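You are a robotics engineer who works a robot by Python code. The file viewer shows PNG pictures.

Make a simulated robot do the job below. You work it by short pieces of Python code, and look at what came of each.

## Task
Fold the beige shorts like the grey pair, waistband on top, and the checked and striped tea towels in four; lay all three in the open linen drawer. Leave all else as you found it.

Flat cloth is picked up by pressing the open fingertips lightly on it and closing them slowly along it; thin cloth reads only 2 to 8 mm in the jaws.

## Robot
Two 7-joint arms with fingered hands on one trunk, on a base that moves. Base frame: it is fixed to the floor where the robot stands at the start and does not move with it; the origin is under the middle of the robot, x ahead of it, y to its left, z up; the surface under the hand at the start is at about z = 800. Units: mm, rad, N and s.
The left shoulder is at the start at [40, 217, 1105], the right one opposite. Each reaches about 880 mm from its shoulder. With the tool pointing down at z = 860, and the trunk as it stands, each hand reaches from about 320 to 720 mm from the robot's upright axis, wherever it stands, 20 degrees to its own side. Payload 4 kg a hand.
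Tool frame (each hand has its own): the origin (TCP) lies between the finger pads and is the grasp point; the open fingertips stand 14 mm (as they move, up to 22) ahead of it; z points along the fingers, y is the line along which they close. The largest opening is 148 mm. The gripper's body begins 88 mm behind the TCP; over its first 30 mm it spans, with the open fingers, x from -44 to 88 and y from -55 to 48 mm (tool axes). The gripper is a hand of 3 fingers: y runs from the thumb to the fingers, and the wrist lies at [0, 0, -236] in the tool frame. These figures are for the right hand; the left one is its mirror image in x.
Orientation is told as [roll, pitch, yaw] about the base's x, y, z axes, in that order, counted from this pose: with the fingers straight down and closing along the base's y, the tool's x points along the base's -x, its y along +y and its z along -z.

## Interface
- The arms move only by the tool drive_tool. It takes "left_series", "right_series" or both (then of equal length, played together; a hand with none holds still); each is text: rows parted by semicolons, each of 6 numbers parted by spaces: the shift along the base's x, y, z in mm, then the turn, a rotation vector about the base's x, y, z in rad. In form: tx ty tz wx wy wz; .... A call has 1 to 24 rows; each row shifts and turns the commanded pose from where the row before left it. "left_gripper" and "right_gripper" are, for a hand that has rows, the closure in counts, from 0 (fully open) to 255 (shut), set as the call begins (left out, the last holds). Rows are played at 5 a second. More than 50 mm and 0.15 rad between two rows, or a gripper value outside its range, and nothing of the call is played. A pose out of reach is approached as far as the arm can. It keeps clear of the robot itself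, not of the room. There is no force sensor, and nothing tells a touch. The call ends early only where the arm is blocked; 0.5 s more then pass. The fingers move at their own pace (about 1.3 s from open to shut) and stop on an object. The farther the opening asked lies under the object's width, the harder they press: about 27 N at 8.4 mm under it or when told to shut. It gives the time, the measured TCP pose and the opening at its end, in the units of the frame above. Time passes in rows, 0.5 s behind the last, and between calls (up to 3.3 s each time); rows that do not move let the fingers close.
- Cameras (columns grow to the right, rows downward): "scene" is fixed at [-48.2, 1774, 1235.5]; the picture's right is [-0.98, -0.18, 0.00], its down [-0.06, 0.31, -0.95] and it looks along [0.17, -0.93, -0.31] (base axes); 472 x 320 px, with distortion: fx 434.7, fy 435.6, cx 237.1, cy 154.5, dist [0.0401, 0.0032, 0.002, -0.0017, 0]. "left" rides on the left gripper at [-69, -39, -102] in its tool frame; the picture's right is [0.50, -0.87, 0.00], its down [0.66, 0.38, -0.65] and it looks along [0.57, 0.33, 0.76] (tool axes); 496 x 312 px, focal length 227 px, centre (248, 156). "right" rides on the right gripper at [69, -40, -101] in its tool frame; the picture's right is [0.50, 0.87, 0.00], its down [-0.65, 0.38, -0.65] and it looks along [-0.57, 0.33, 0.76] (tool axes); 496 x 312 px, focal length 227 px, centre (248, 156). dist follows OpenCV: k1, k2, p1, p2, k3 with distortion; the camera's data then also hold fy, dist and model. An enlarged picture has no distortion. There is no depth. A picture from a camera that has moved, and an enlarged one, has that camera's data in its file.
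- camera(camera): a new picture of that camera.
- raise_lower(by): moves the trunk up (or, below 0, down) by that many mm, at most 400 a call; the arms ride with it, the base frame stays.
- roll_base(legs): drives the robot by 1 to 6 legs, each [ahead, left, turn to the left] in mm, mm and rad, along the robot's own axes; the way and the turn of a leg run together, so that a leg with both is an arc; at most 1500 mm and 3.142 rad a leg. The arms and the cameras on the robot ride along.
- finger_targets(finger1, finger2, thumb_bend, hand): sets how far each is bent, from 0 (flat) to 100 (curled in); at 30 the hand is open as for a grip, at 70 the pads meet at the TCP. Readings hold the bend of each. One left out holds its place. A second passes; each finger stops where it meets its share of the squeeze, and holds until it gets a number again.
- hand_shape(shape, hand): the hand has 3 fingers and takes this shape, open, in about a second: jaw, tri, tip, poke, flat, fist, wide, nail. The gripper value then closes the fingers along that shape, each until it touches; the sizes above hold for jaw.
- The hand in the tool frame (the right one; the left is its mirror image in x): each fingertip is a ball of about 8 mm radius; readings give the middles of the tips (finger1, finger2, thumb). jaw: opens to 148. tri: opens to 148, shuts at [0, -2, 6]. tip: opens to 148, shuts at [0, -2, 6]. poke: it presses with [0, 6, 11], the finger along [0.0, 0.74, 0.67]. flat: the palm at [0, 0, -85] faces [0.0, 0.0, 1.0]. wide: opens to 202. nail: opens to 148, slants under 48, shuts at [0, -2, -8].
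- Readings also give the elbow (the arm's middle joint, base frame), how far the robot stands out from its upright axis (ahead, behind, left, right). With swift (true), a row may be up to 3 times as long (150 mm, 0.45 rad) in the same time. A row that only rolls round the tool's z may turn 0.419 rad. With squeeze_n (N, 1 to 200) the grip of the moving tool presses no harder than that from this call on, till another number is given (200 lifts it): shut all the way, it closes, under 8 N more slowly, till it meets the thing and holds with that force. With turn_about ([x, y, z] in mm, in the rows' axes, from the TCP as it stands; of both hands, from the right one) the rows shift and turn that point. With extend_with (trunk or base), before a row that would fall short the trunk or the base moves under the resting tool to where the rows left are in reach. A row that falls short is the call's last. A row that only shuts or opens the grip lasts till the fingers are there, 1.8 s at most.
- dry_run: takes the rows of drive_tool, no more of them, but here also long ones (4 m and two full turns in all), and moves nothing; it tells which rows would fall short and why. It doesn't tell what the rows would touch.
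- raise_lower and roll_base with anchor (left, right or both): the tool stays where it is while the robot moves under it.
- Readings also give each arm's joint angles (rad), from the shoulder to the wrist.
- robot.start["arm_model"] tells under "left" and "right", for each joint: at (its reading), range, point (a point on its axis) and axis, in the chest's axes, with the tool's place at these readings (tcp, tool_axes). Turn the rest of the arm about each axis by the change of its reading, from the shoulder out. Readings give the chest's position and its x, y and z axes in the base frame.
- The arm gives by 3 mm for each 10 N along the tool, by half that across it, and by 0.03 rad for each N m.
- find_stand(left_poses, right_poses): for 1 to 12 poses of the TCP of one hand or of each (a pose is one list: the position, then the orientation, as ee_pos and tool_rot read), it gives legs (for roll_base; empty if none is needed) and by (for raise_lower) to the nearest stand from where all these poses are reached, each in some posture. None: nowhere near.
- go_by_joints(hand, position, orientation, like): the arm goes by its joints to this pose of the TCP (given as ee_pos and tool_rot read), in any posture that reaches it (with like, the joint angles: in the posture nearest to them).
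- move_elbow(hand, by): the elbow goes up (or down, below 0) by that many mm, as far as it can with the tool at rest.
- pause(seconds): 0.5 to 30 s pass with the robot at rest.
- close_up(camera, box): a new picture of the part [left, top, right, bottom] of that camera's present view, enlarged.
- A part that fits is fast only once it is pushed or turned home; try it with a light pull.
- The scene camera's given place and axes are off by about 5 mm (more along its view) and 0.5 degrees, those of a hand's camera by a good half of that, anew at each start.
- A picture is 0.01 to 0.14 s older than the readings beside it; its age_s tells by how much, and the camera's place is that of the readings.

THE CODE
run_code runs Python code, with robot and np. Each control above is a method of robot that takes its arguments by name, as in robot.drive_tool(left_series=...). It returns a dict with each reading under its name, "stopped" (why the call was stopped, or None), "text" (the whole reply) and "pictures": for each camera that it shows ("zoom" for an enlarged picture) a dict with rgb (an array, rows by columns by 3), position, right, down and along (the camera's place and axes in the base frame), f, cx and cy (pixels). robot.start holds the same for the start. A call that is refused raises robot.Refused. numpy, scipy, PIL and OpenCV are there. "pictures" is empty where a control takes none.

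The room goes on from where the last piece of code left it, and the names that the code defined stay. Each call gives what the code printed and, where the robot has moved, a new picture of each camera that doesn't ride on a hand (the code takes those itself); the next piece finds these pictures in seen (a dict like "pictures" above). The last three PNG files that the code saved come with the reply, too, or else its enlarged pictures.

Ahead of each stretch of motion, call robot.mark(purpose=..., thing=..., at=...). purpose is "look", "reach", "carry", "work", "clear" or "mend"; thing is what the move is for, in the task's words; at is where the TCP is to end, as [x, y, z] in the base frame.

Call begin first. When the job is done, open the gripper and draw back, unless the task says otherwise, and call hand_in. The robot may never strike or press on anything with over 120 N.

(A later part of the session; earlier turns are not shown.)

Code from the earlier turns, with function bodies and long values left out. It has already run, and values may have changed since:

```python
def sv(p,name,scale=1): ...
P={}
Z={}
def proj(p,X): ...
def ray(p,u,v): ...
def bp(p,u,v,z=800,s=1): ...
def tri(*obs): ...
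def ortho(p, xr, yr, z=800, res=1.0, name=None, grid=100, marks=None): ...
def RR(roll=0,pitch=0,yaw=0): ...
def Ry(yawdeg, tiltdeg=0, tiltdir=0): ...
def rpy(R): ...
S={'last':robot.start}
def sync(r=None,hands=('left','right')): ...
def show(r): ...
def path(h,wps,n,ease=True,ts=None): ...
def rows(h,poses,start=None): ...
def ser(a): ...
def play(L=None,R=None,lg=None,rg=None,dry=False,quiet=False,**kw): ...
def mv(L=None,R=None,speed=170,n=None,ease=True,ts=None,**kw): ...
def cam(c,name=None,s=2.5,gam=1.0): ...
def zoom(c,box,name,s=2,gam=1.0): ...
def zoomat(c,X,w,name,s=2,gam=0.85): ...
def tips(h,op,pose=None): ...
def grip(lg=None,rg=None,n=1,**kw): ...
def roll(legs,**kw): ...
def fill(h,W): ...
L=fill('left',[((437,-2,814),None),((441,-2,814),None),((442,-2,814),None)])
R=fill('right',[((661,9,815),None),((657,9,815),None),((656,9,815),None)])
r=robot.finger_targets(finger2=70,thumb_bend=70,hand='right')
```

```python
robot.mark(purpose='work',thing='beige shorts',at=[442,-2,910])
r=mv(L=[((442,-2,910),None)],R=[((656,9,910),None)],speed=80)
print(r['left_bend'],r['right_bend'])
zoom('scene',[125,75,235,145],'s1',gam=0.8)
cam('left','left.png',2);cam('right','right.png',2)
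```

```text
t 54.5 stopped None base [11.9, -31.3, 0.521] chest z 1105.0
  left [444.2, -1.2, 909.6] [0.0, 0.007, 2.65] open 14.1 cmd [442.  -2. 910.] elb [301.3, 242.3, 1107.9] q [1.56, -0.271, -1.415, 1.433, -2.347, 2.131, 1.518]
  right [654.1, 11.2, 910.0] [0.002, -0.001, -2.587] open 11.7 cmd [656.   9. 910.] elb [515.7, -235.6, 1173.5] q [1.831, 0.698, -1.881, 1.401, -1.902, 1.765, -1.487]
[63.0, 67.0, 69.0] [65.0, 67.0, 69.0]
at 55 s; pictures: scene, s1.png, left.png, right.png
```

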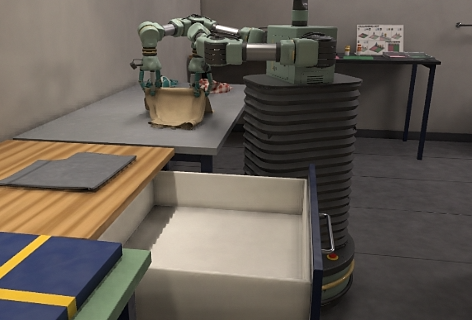

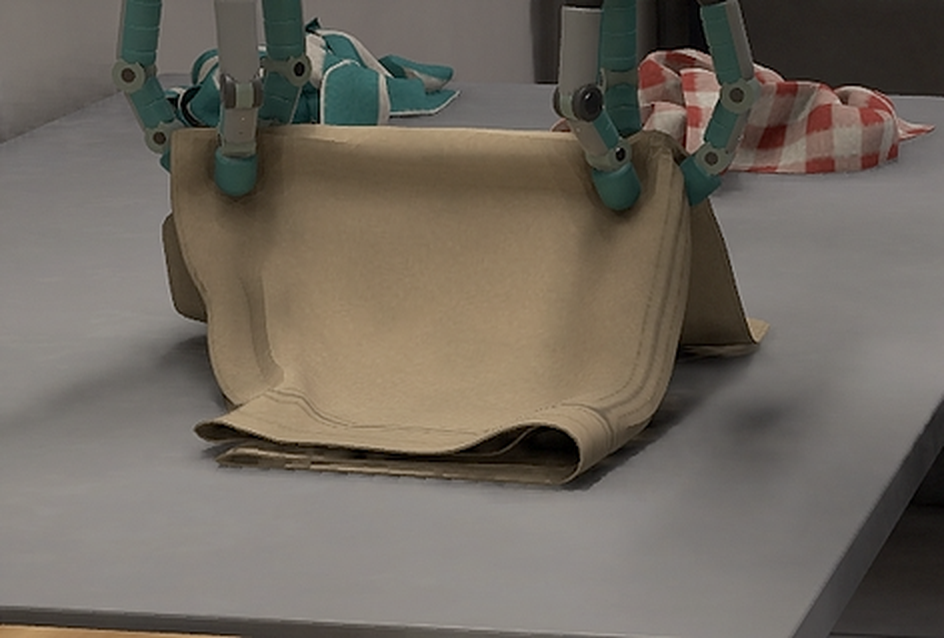

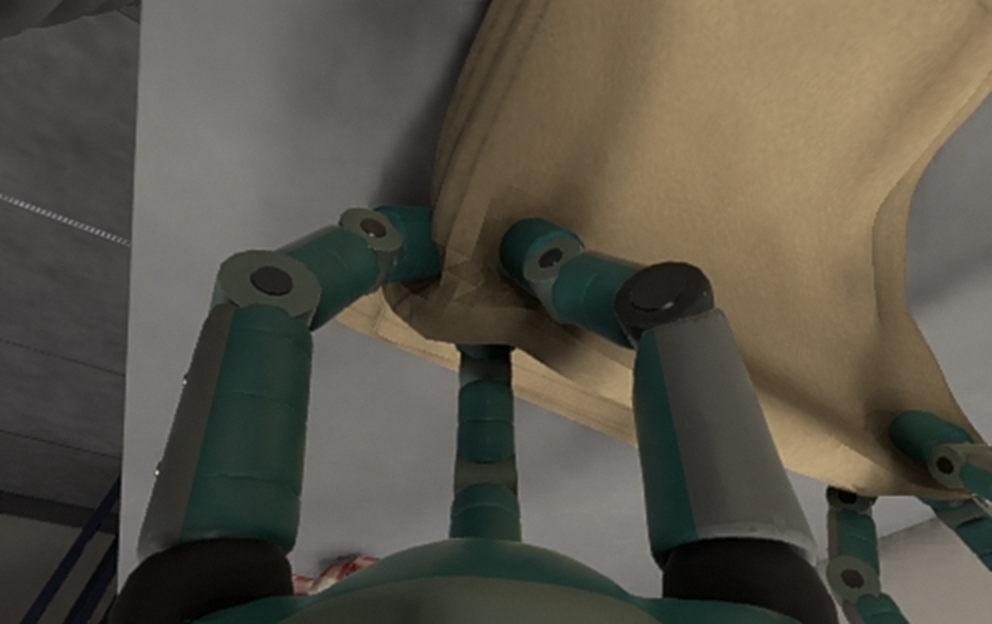

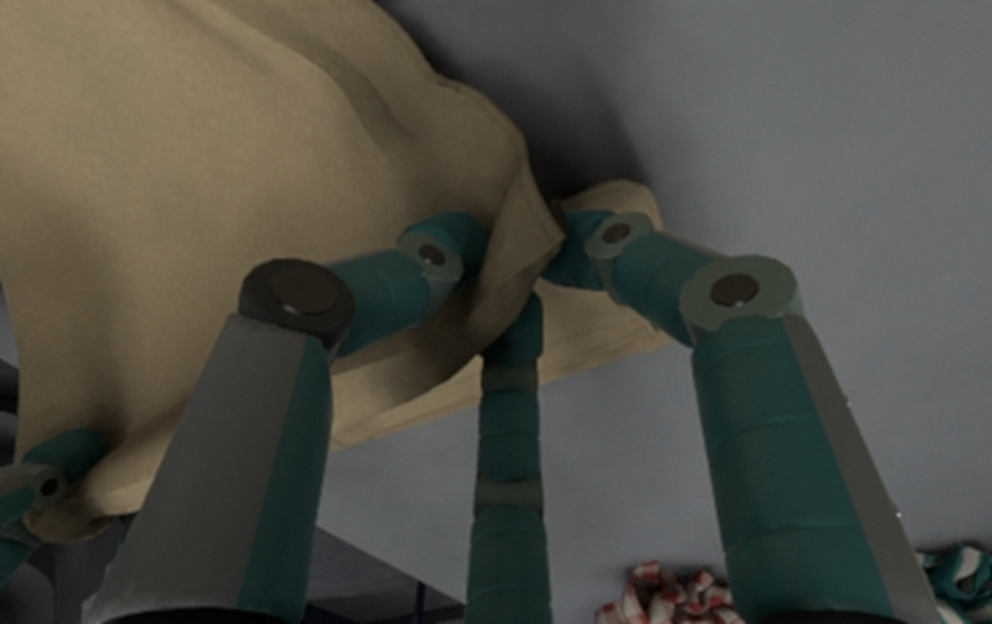

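```python
def pair(c,ang,d,z):
    # c centre, ang = direction from left to right hand in degrees
    e=np.array([np.cos(np.radians(ang)),np.sin(np.radians(ang))])*d/2
    return (c[0]-e[0],c[1]-e[1],z),(c[0]+e[0],c[1]+e[1],z)
WL=[];WR=[]
for c,ang,z in [((549,4),3,1000),((547,25),-5,1062),((540,65),-25,1085),((528,118),-52,1090)]:
    a,b=pair(c,ang,213,z); WL.append((a,Ry(149+ang))); WR.append((b,Ry(209+ang)))
robot.mark(purpose='carry',thing='beige shorts',at=list(map(float,WL[-1][0])))
r=mv(L=WL,R=WR,speed=110)
print(r['left_bend'],r['right_bend'])
zoom('scene',[110,10,290,150],'s1',gam=0.8)
cam('left','left.png',2);cam('right','right.png',2)
```

```text
t 60.0 stopped None base [12.0, -31.3, 0.521] chest z 1103.8
  left [462.2, 203.4, 1091.2] [-0.001, 0.006, 1.695] open 14.1 cmd [ 462.4  201.9 1090. ] elb [228.3, 347.0, 1259.0] q [2.0, 0.094, -1.515, 1.239, -1.988, 2.232, 0.003]
  right [592.3, 35.5, 1090.4] [-0.002, -0.004, 2.736] open 11.8 cmd [ 593.6   34.1 1090. ] elb [482.5, -220.8, 1269.7] q [2.145, 0.604, -1.822, 1.391, -1.876, 2.155, -0.628]
[63.0, 66.0, 69.0] [65.0, 67.0, 69.0]
at 61 s; pictures: scene, s1.png, left.png, right.png
```

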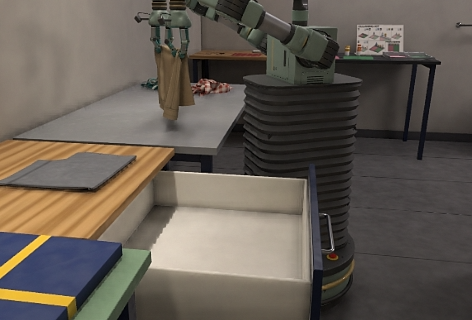

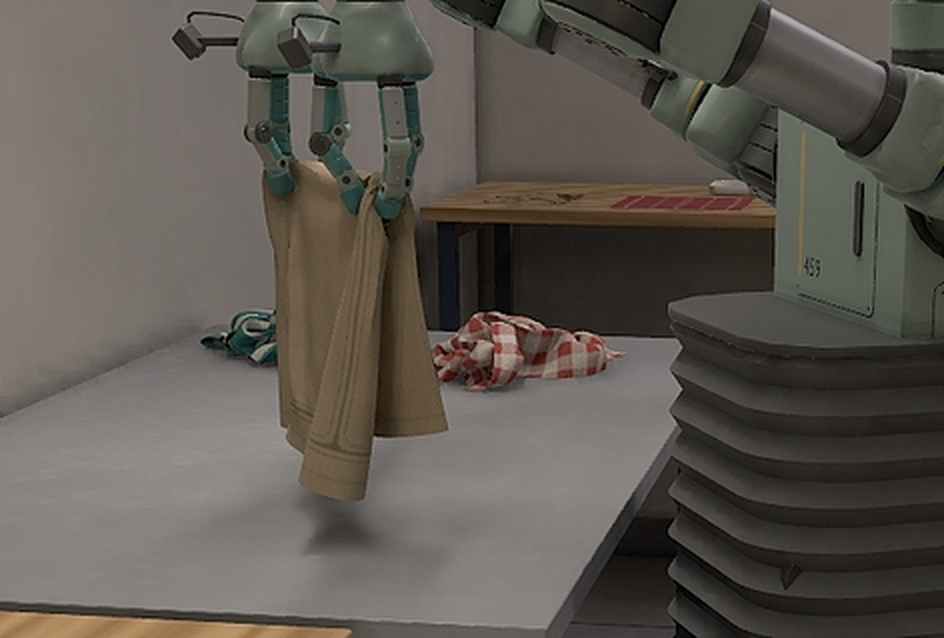

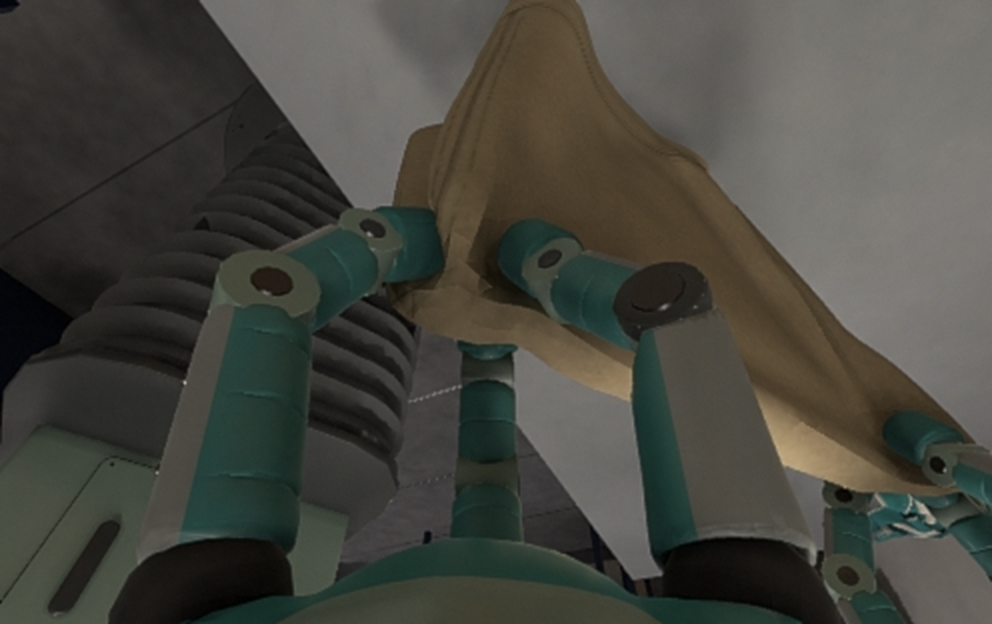

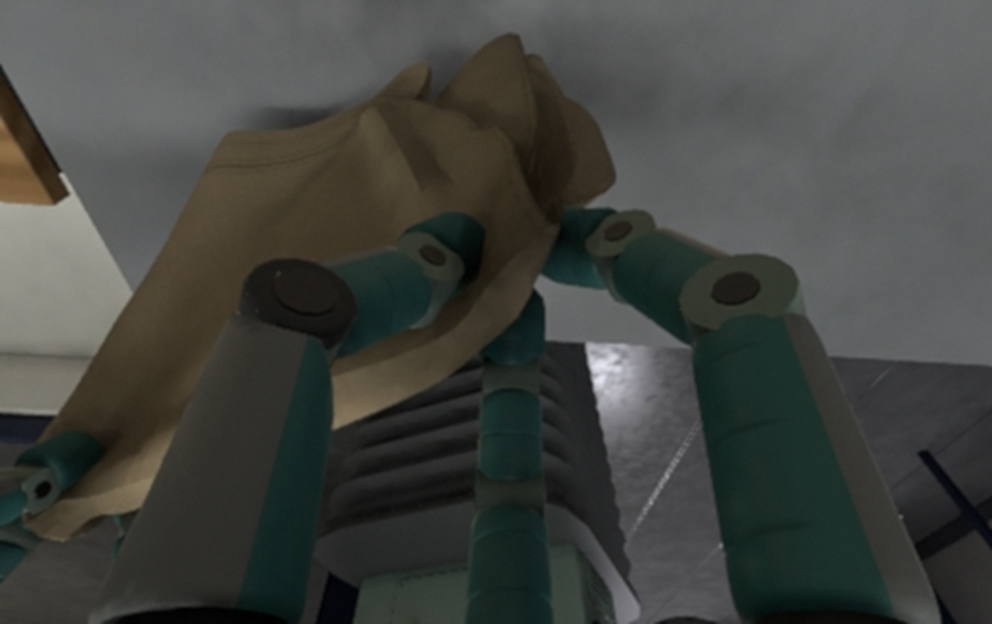

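```python
def bpy(p,u,v,y,s=2):
    o,d=ray(p,(u+.5)/s-.5,(v+.5)/s-.5); return o+d*(y-o[1])/d[1]
print('leg',bpy(Z['d3'],183,420,380),bpy(Z['d3'],136,420,380))
def legs_to(goals):
    x,y,th=S['last']['robot x, y, heading']; out=[]
    for gx,gy,gt in goals:
        D=gt-th; m=th+D/2; k=1 if abs(D)<1e-4 else np.sin(D/2)/(D/2)
        dx,dy=gx-x,gy-y
        out.append([round(float((dx*np.cos(m)+dy*np.sin(m))/k),1),round(float((-dx*np.sin(m)+dy*np.cos(m))/k),1),round(float(D),3)]); x,y,th=gx,gy,gt
    return out
lg=legs_to([(0,80,1.08),(58,168,1.43)]); print(lg)
robot.mark(purpose='carry',thing='beige shorts',at=[150,672,1090])
r=roll(lg)
print(r['left_bend'],r['right_bend'])
cam('scene','s.png',2.5)
cam('left','left.png',2);cam('right','right.png',2)
```

```text
leg [298.48346787 380.         724.91786759] [341.03561484 380.         722.1510949 ]
[[72.5, 87.2, 0.559], [102.2, -27.9, 0.35]]
t 64.4 stopped None base [65.2, 168.8, 1.439] chest z 1103.7
  left [149.8, 666.8, 1090.8] [0.0, 0.006, 2.609] open 14.0 cmd [ 149.8  666.8 1090.8] elb [-108.2, 566.7, 1258.7] q [2.0, 0.094, -1.518, 1.239, -1.988, 2.232, 0.002]
  right [362.3, 667.9, 1089.0] [0.005, -0.003, -2.632] open 11.4 cmd [ 362.3  667.9 1089. ] elb [498.1, 423.2, 1271.3] q [2.145, 0.6, -1.827, 1.386, -1.878, 2.159, -0.632]
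[63.0, 67.0, 69.0] [65.0, 67.0, 69.0]
at 65 s; pictures: scene, s.png, left.png, right.png
```

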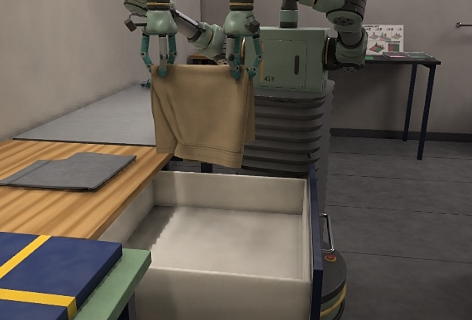

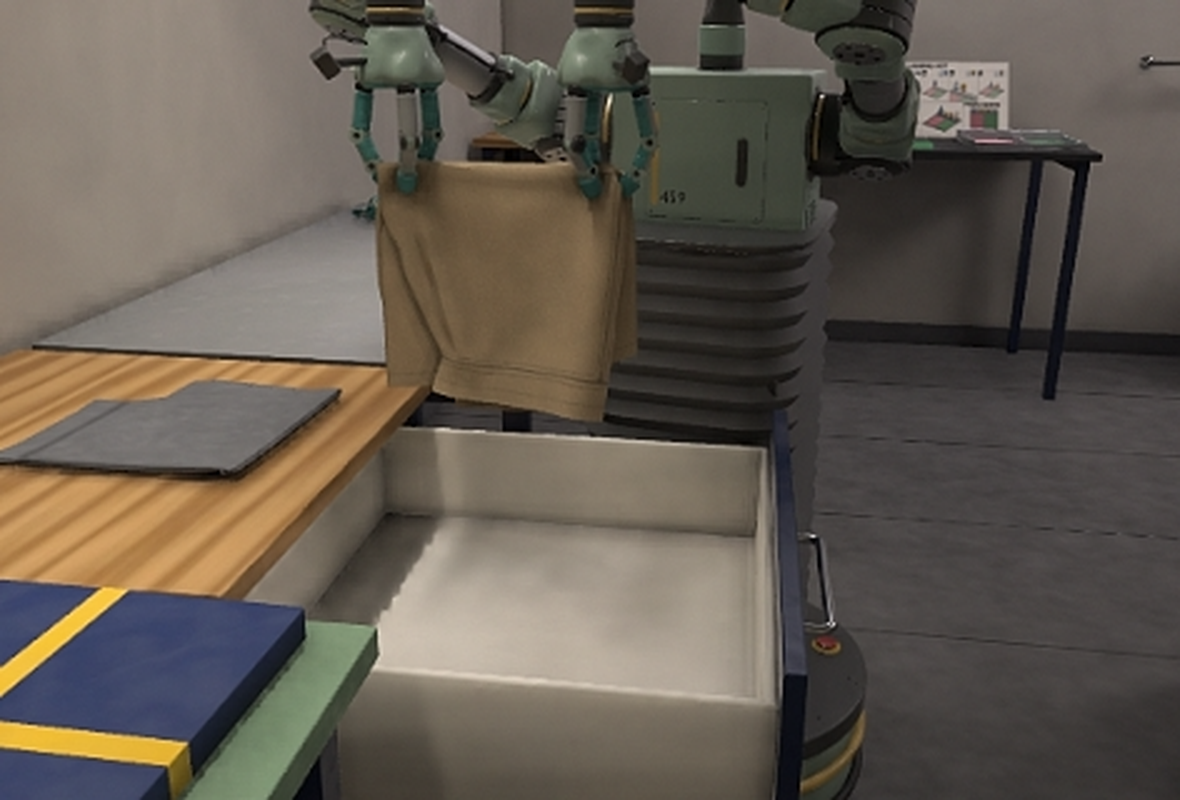

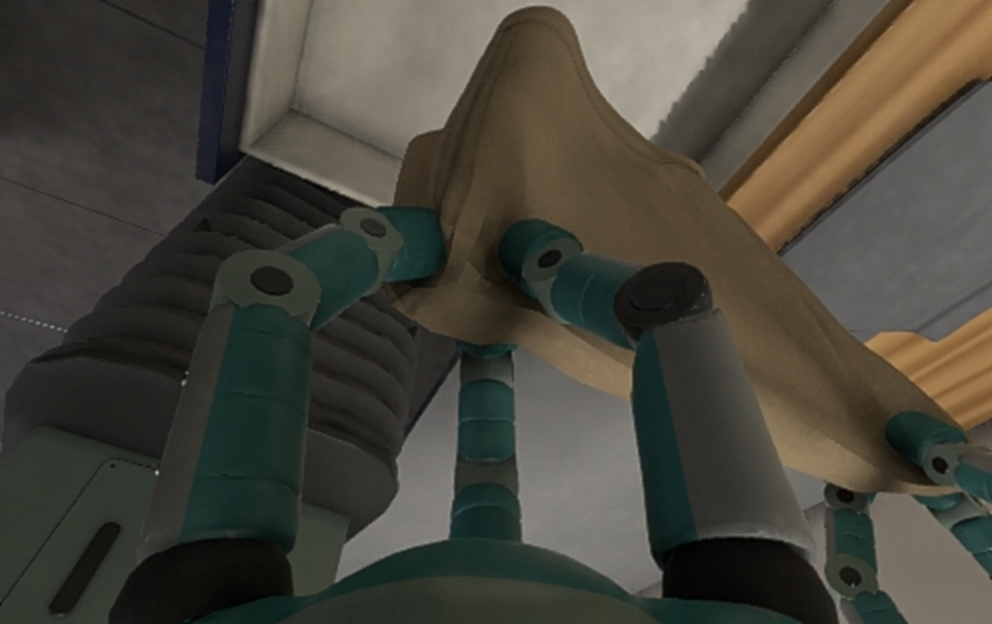

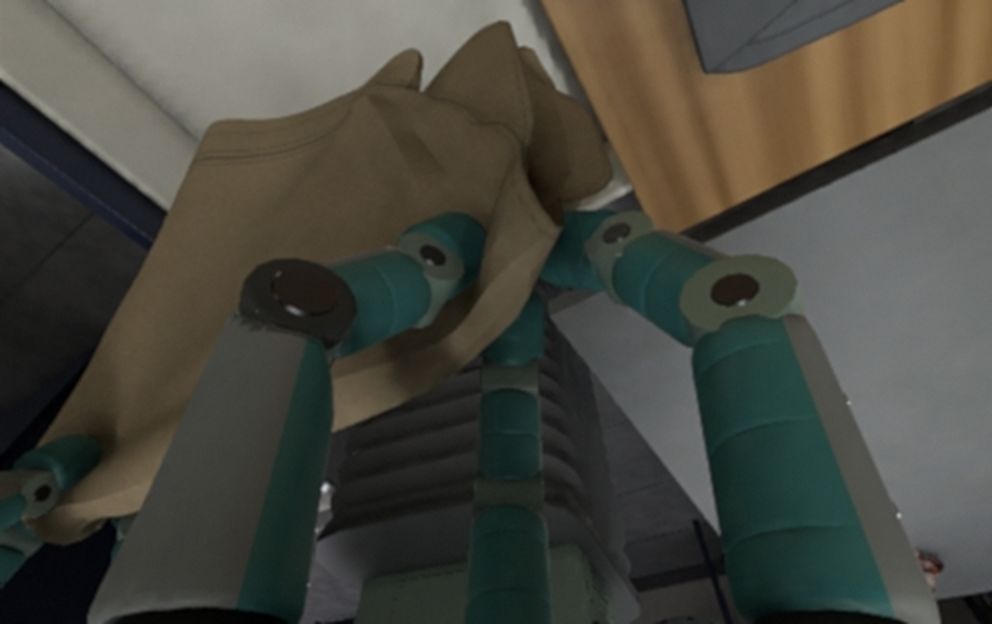

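```python
print('floor corner',tri((P['left'],292,108,2),(Z['d1'],784,248,2)))
print('top corner',tri((P['left'],241,151,2),(Z['d1'],805,116,2)))
print('waist in',tri((P['left'],535,8,2),(P['scene'],590,420,2.5),(P['right'],225,122,2)))
print('waist out',tri((P['scene'],432,398,2.5),(P['right'],418,52,2)))
print('grey corner',tri((P['right'],706,72,2),(Z['g2'],1120,185,2.5)))
print('far wall top',bp(Z['d1'],812,487,723,2),bp(Z['d1'],230,440,723,2))
zoom('scene',[130,40,290,180],'s1',gam=0.7)
def dpair(xl,y,z,tilt,d=213,ang=0):
    return ((xl,y,z),Ry(149+ang,tilt,90)),((xl+d,y,z),Ry(209+ang,tilt,90))
K=[dpair(110,790,1010,22),dpair(75,900,915,42),dpair(70,935,865,48)]
mv(L=[k[0] for k in K],R=[k[1] for k in K],dry=True,n=20)
```

```text
floor corner (array([-20.05109775, 457.00892366, 601.52960174]), [0.4, 0.4])
top corner (array([-30.82261801, 443.57752256, 722.14882682]), [1.7, 1.7])
waist in (array([157.67795036, 722.62999588, 841.5585704 ]), [13.1, 8.6, 18.9])
waist out (array([326.41542546, 704.45431912, 855.70642329]), [2.4, 2.4])
grey corner (array([491.77669495, 576.37687891, 809.82620464]), [1.1, 1.1])
far wall top [ -53.57963313 1002.99852202  723.        ] [ 274.61262668 1017.09504329  723.        ]
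every row is in reach
left fingertips at the last pose, as now bent (base frame): [[50.0, 937.0, 861.0], [76.0, 931.0, 851.0], [77.0, 946.0, 867.0]]
right fingertips at the last pose, as now bent (base frame): [[300.0, 936.0, 861.0], [279.0, 930.0, 852.0], [277.0, 946.0, 869.0]]
at 69 s; pictures: scene, s1.png
```

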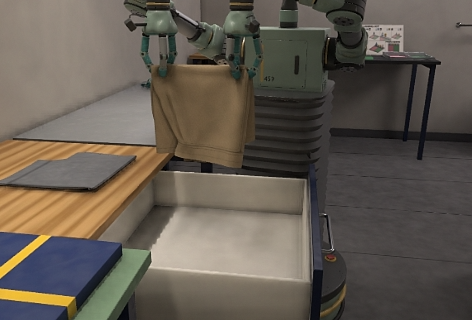

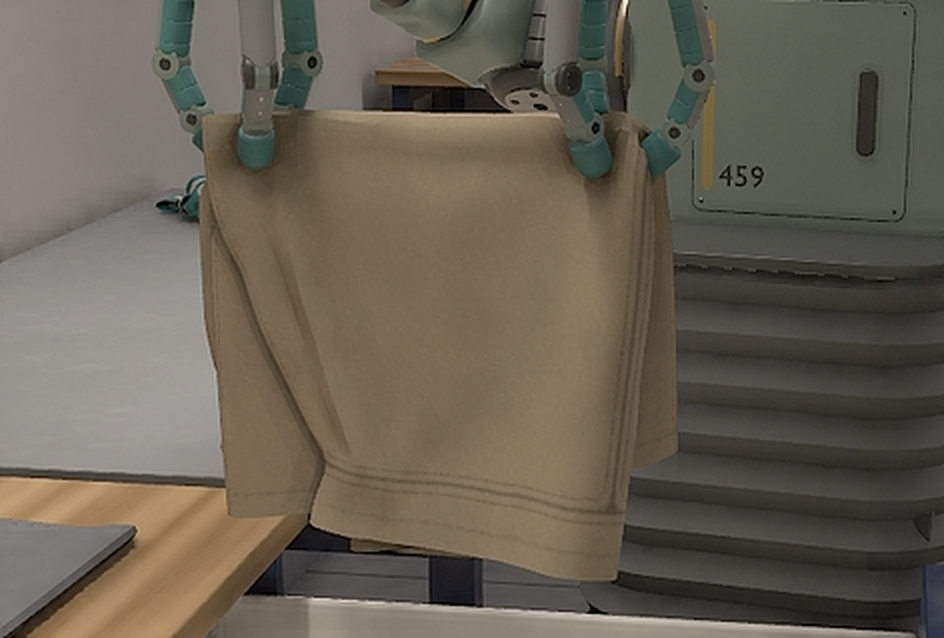

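```python
K=[dpair(110,770,1020,15),dpair(76,865,925,32),dpair(68,900,862,40)]
robot.mark(purpose='carry',thing='beige shorts',at=[68,900,862])
r=mv(L=[k[0] for k in K],R=[k[1] for k in K],speed=110)
print(r['left_bend'],r['right_bend'])
zoom('scene',[120,80,340,300],'s1',gam=0.8)
cam('left','left.png',2);cam('right','right.png',2)
```

```text
t 73.9 stopped None base [65.2, 168.7, 1.439] chest z 1108.6
  left [68.7, 898.3, 862.2] [-0.622, -0.34, 2.709] open 14.3 cmd [ 68. 900. 862.] elb [-168.9, 601.7, 1101.7] q [1.557, 0.276, -1.763, 1.302, -2.621, 1.367, 0.447]
  right [280.7, 898.8, 862.0] [-0.635, 0.314, -2.737] open 11.8 cmd [281. 900. 862.] elb [435.3, 510.1, 1080.2] q [1.489, 0.384, -1.63, 1.218, -2.452, 1.124, 0.093]
[63.0, 67.0, 69.0] [65.0, 68.0, 69.0]
at 74 s; pictures: scene, s1.png, left.png, right.png
```

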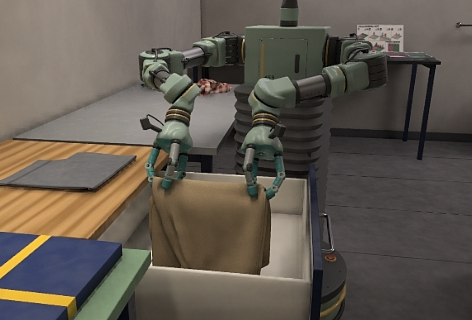

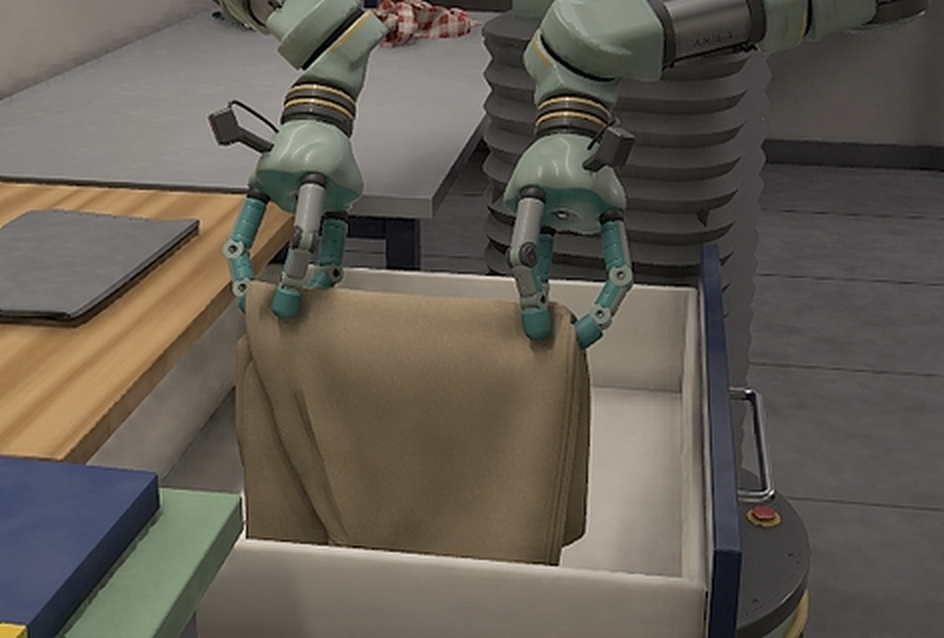

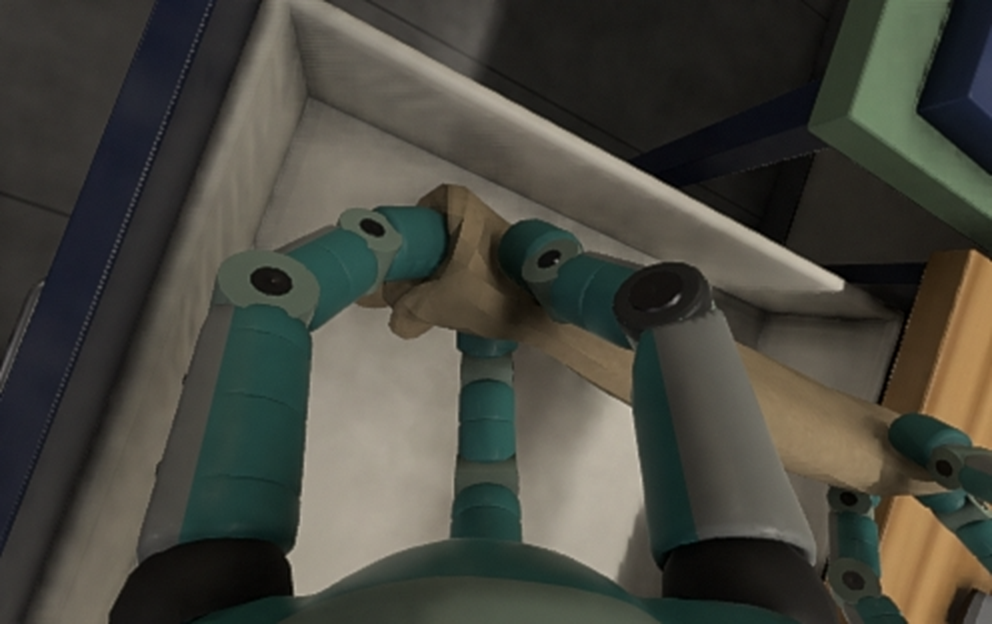

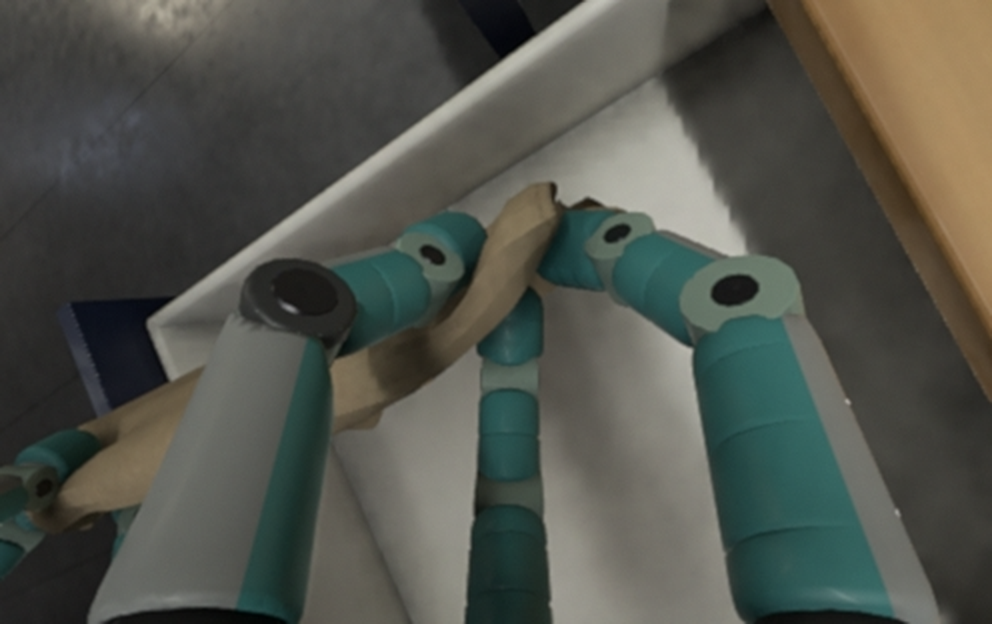

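```python
print('far floor corners',bp(P['left'],308,97,600,2),bp(P['left'],762,312,600,2),bp(P['right'],660,75,600,2))
K=[dpair(68,893,835,40),dpair(68,880,800,39),dpair(68,850,775,37)]
r=mv(L=[k[0] for k in K],R=[k[1] for k in K],speed=80)
zoom('scene',[120,120,340,300],'s1',gam=0.8)
cam('left','left.png',2);cam('right','right.png',2)
```

```text
far floor corners [ -46.49779474 1002.21262461  600.        ] [ 445.33590034 1020.01815553  600.        ] [ 380.17693236 1020.13575201  600.        ]
t 76.6 stopped None base [65.2, 168.7, 1.439] chest z 1109.0
  left [69.7, 847.4, 775.8] [-0.578, -0.319, 2.695] open 13.8 cmd [ 68. 850. 775.] elb [-172.5, 602.9, 1060.1] q [1.463, 0.283, -1.873, 1.422, -2.712, 1.342, 0.654]
  right [279.9, 847.9, 775.7] [-0.581, 0.3, -2.723] open 11.7 cmd [281. 850. 775.] elb [454.2, 495.9, 1036.7] q [1.36, 0.442, -1.672, 1.365, -2.601, 1.117, 0.251]
at 77 s; pictures: scene, s1.png, left.png, right.png
```

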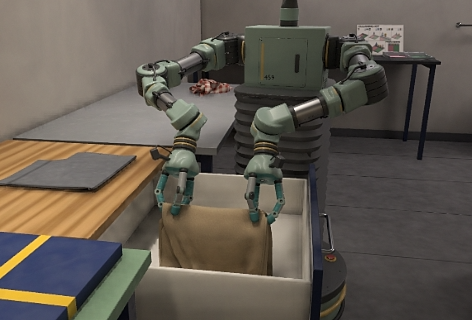

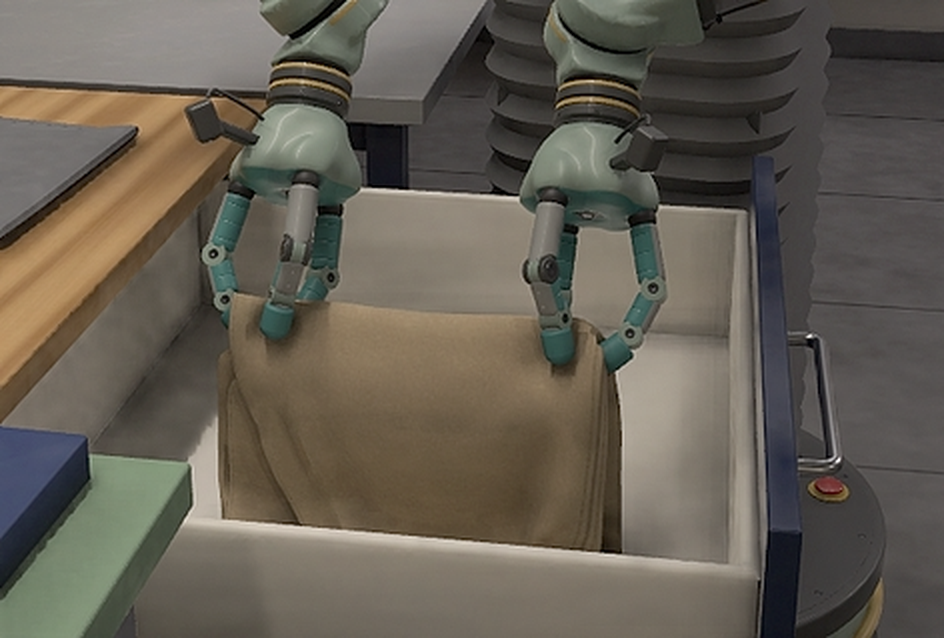

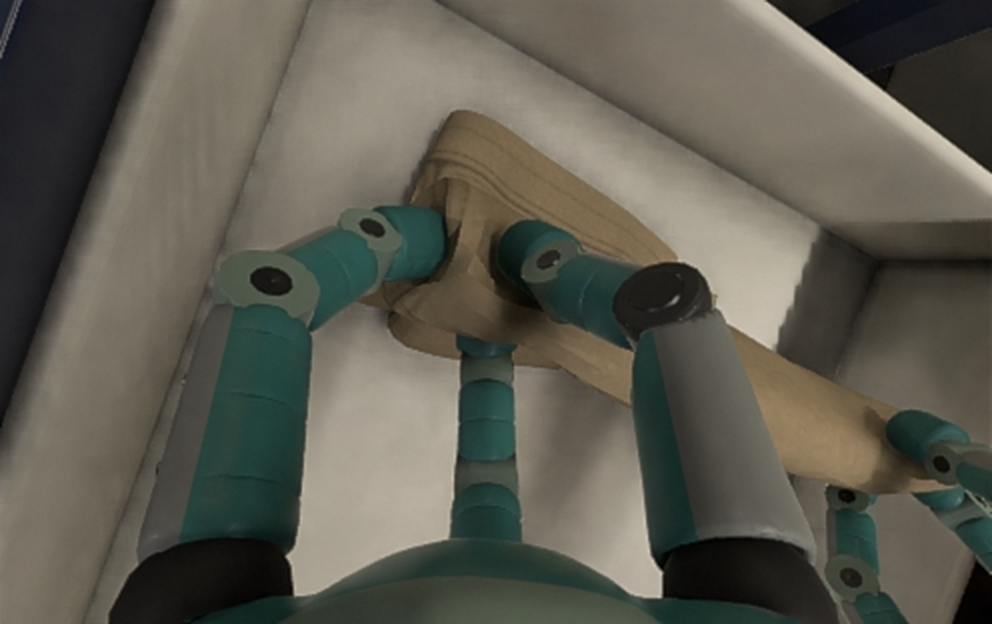

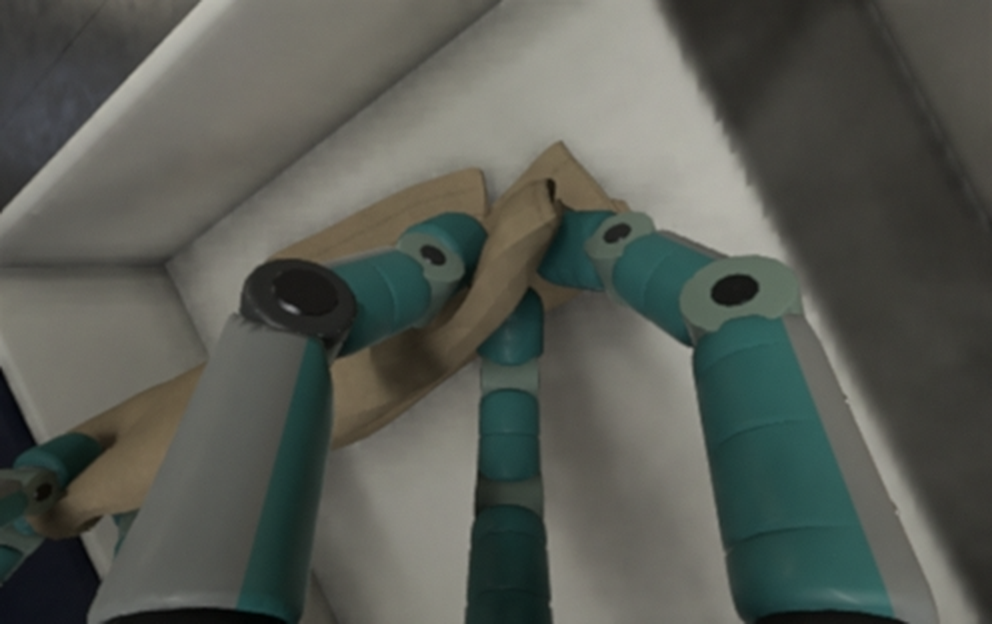

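```python
print('waist',bp(P['left'],460,110,612,2),bp(P['right'],478,170,612,2))
print('hem out',bp(P['right'],558,142,605,2),bp(P['right'],625,202,605,2),bp(P['right'],575,298,610,2))
print('hem in',bp(P['left'],395,335,610,2),bp(P['left'],560,368,610,2),bp(P['left'],365,303,610,2))
zoom('left',[140,40,380,200],'lz',gam=0.75);zoom('right',[130,50,370,210],'rz',gam=0.75)
```

```text
waist [ 54.87740781 949.4435853  612.        ] [247.42243786 932.10073426 612.        ]
hem out [299.39369262 924.2169461  605.        ] [320.53889045 872.44000161 605.        ] [270.06010651 831.60684343 610.        ]
hem in [ 71.57055752 804.86458638 610.        ] [188.2364184  823.76685017 610.        ] [ 47.14514125 816.89965982 610.        ]
at 77 s; pictures: lz.png, rz.png
```

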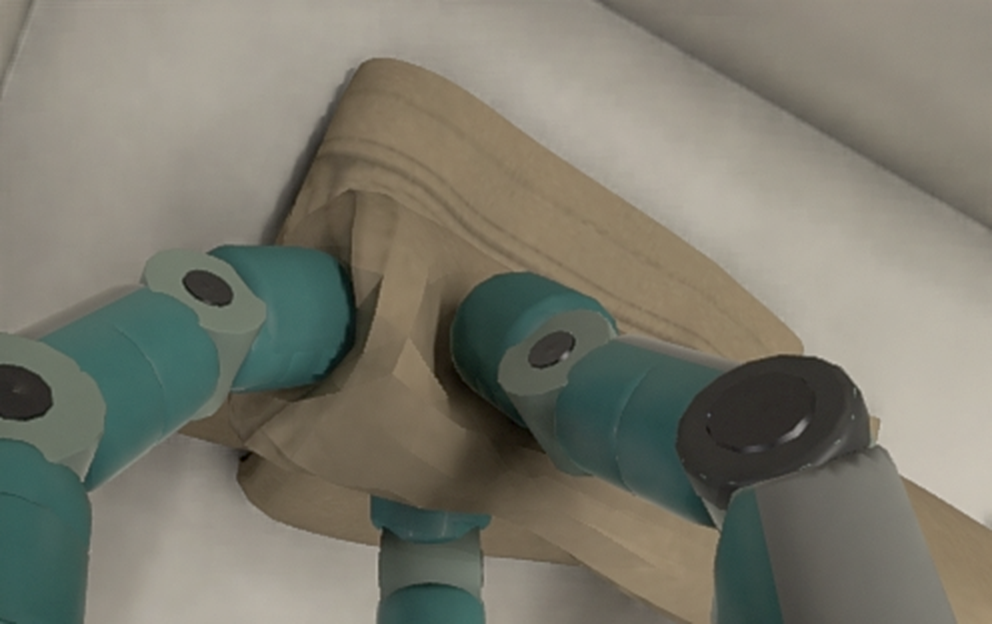

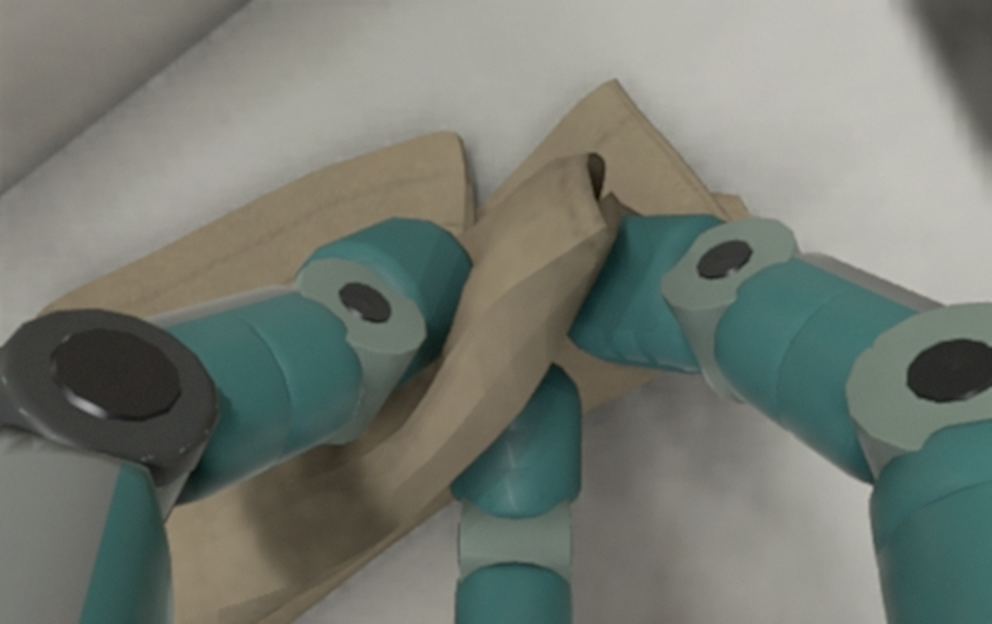

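```python
robot.mark(purpose='carry',thing='beige shorts',at=[68,630,680])
K=[dpair(68,775,770,34),dpair(68,700,730,28),dpair(68,630,680,22)]
r=mv(L=[k[0] for k in K],R=[k[1] for k in K],speed=90)
zoom('scene',[120,120,340,300],'s1',gam=0.8)
cam('left','left.png',2);cam('right','right.png',2)
```

```text
t 80.0 stopped None base [65.2, 168.7, 1.439] chest z 1108.3
  left [68.8, 628.1, 680.2] [-0.338, -0.195, 2.631] open 13.8 cmd [ 68. 630. 680.] elb [-177.7, 592.8, 1019.9] q [1.361, 0.286, -2.04, 1.934, -2.826, 1.574, 1.03]
  right [281.4, 625.7, 680.3] [-0.341, 0.184, -2.663] open 11.6 cmd [281. 630. 680.] elb [523.5, 435.1, 999.9] q [1.225, 0.672, -1.834, 1.976, -2.831, 1.389, 0.52]
at 80 s; pictures: scene, s1.png, left.png, right.png
```

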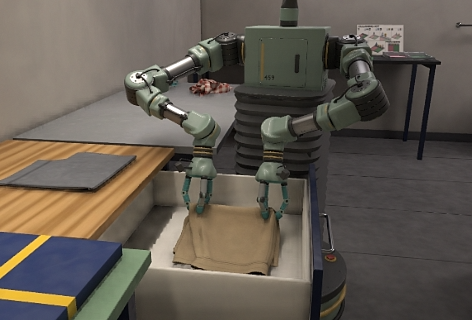

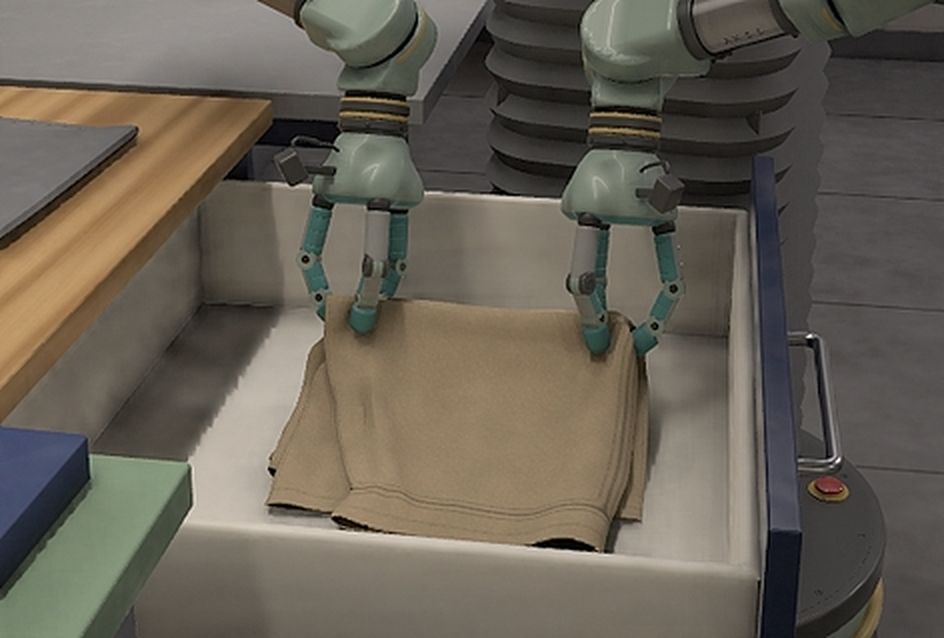

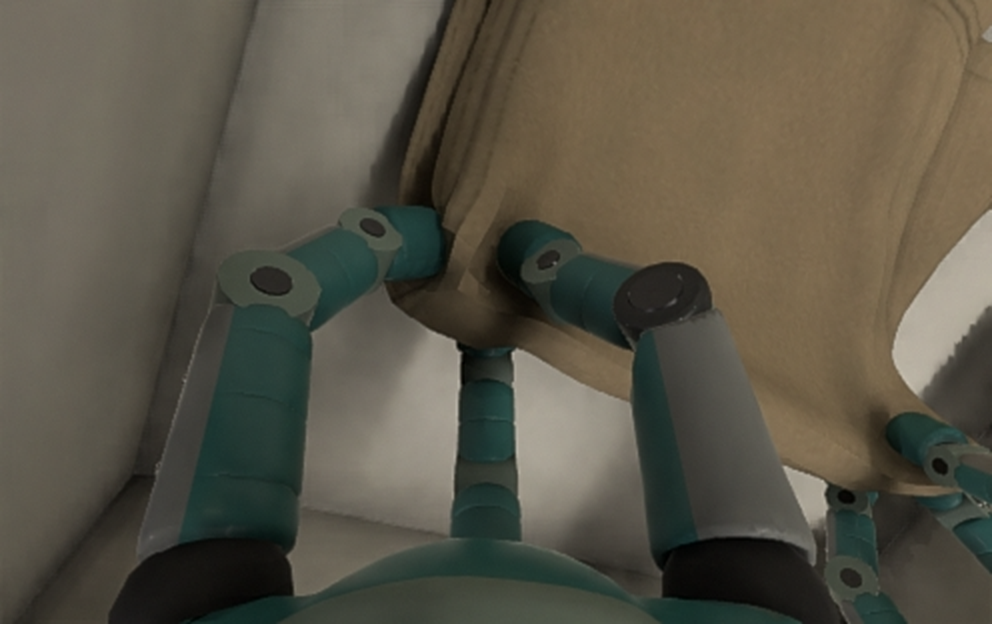

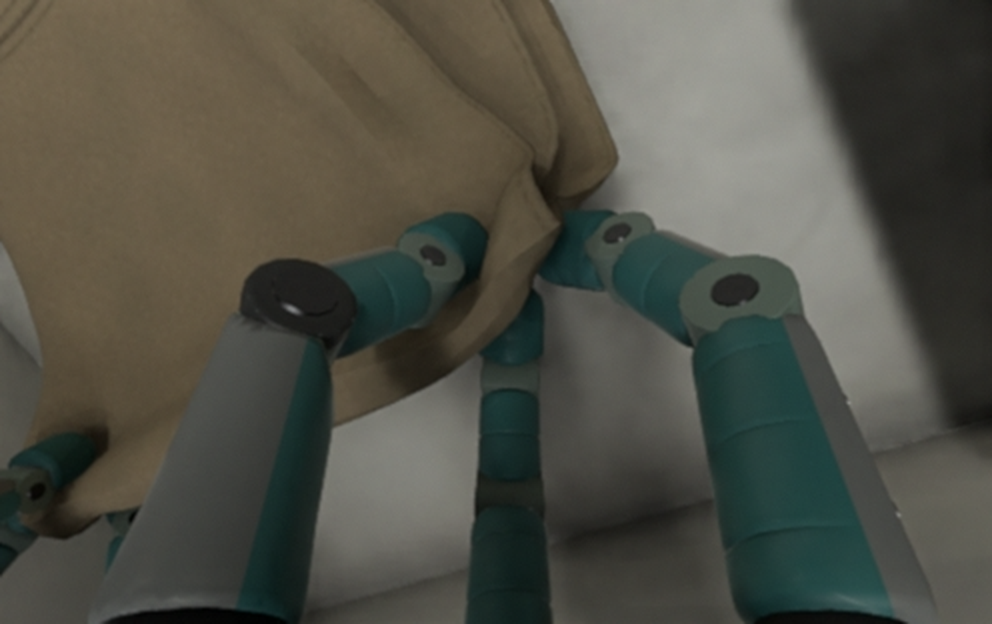

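```python
robot.mark(purpose='carry',thing='beige shorts',at=[68,552,632])
K=[dpair(68,585,648,18),dpair(68,552,632,14)]
mv(L=[k[0] for k in K],R=[k[1] for k in K],speed=80,dry=True)
r=mv(L=[k[0] for k in K],R=[k[1] for k in K],speed=80)
zoom('scene',[120,120,340,300],'s1',gam=0.8)
cam('left','left.png',2);cam('right','right.png',2)
```

```text
every row is in reach
left fingertips at the last pose, as now bent (base frame): [[47.0, 551.0, 626.0], [73.0, 541.0, 622.0], [75.0, 562.0, 628.0]]
right fingertips at the last pose, as now bent (base frame): [[298.0, 550.0, 627.0], [277.0, 540.0, 623.0], [275.0, 562.0, 628.0]]
t 81.6 stopped None base [65.2, 168.7, 1.439] chest z 1108.3
  left [67.4, 549.2, 633.9] [-0.215, -0.131, 2.61] open 13.9 cmd [ 68. 552. 632.] elb [-170.8, 577.2, 976.8] q [1.236, 0.264, -2.058, 1.977, -2.836, 1.592, 1.086]
  right [281.6, 550.7, 633.9] [-0.218, 0.116, -2.645] open 11.6 cmd [281. 552. 632.] elb [527.4, 415.5, 972.4] q [1.124, 0.698, -1.876, 2.044, -2.848, 1.417, 0.55]
at 82 s; pictures: scene, s1.png, left.png, right.png
```

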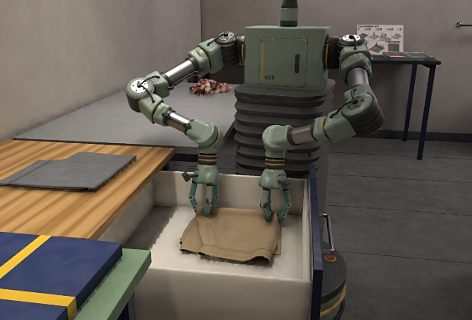

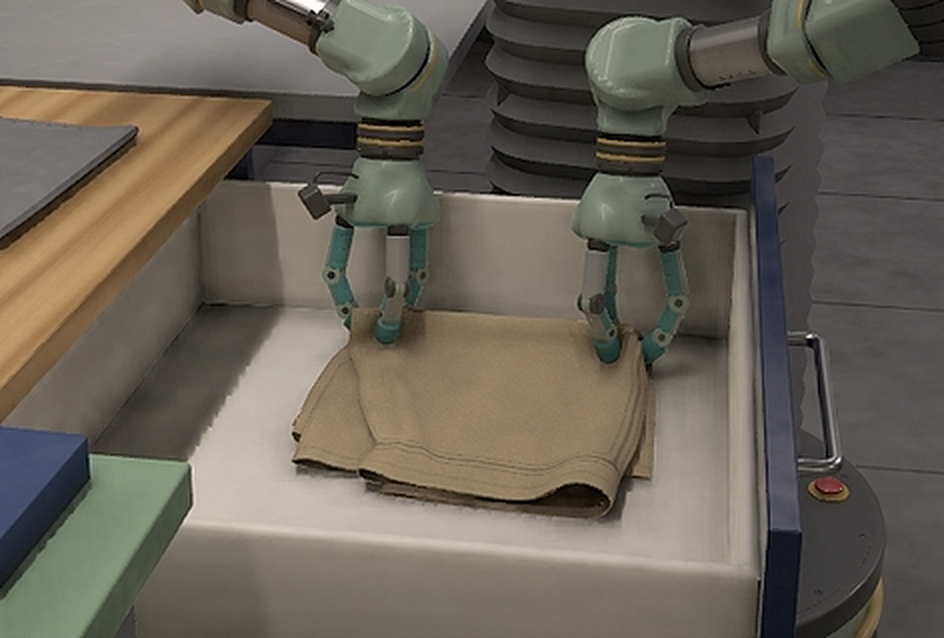

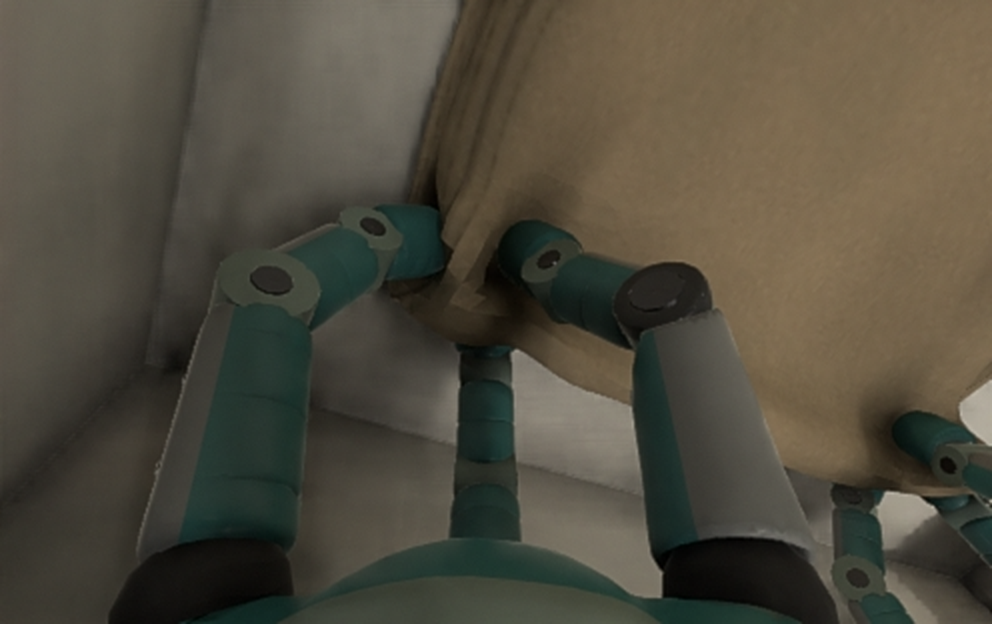

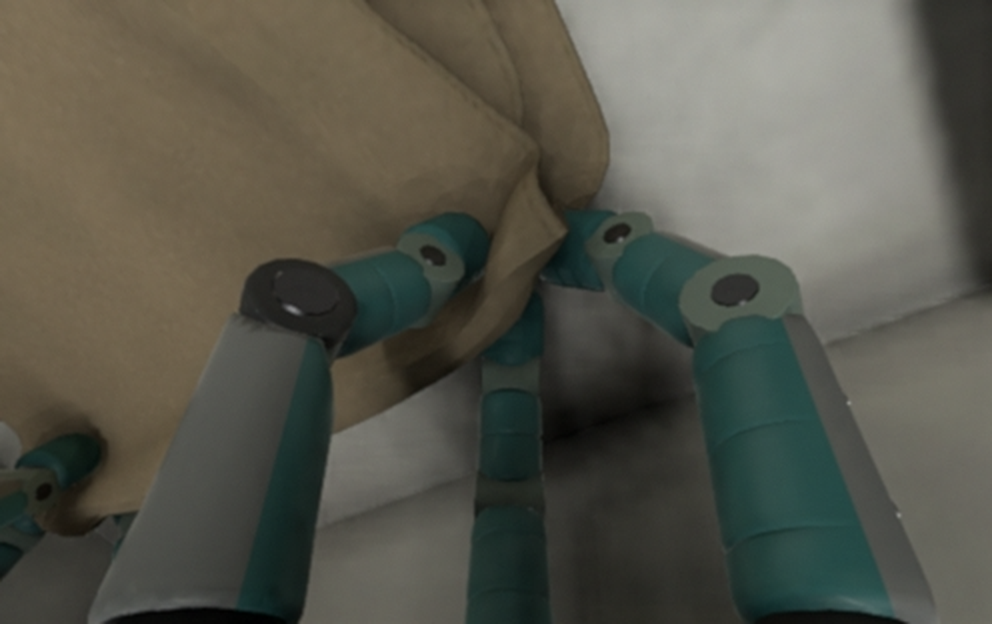

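```python
robot.mark(purpose='clear',thing='beige shorts',at=[75,600,900])
K=[dpair(68,551,634,14),dpair(68,549,638,13),dpair(68,547,646,12),dpair(68,546,660,11),dpair(68,548,682,10),dpair(69,553,712,9),dpair(70,562,748,8),dpair(72,574,786,7),dpair(74,588,824,6),dpair(76,602,858,5),dpair(78,614,884,4),dpair(79,620,898,4)]
r=play(fill('left',[k[0] for k in K]),fill('right',[k[1] for k in K]),lg=140,rg=140)
zoom('scene',[140,170,320,290],'s1',gam=0.8)
cam('left','left.png',2);cam('right','right.png',2)
```

```text
t 84.9 stopped None base [65.2, 168.7, 1.439] chest z 1108.8
  left [79.8, 618.0, 898.6] [-0.063, -0.036, 2.6] open 66.5 cmd [ 79. 620. 898.] elb [-200.5, 593.4, 1165.7] q [1.74, 0.36, -1.696, 1.922, -2.063, 1.758, 0.6]
  right [291.0, 617.8, 898.7] [-0.06, 0.042, -2.632] open 68.1 cmd [292. 620. 898.] elb [527.6, 451.4, 1153.2] q [1.719, 0.682, -1.684, 1.955, -2.101, 1.787, 0.072]
at 85 s; pictures: scene, s1.png, left.png, right.png
```

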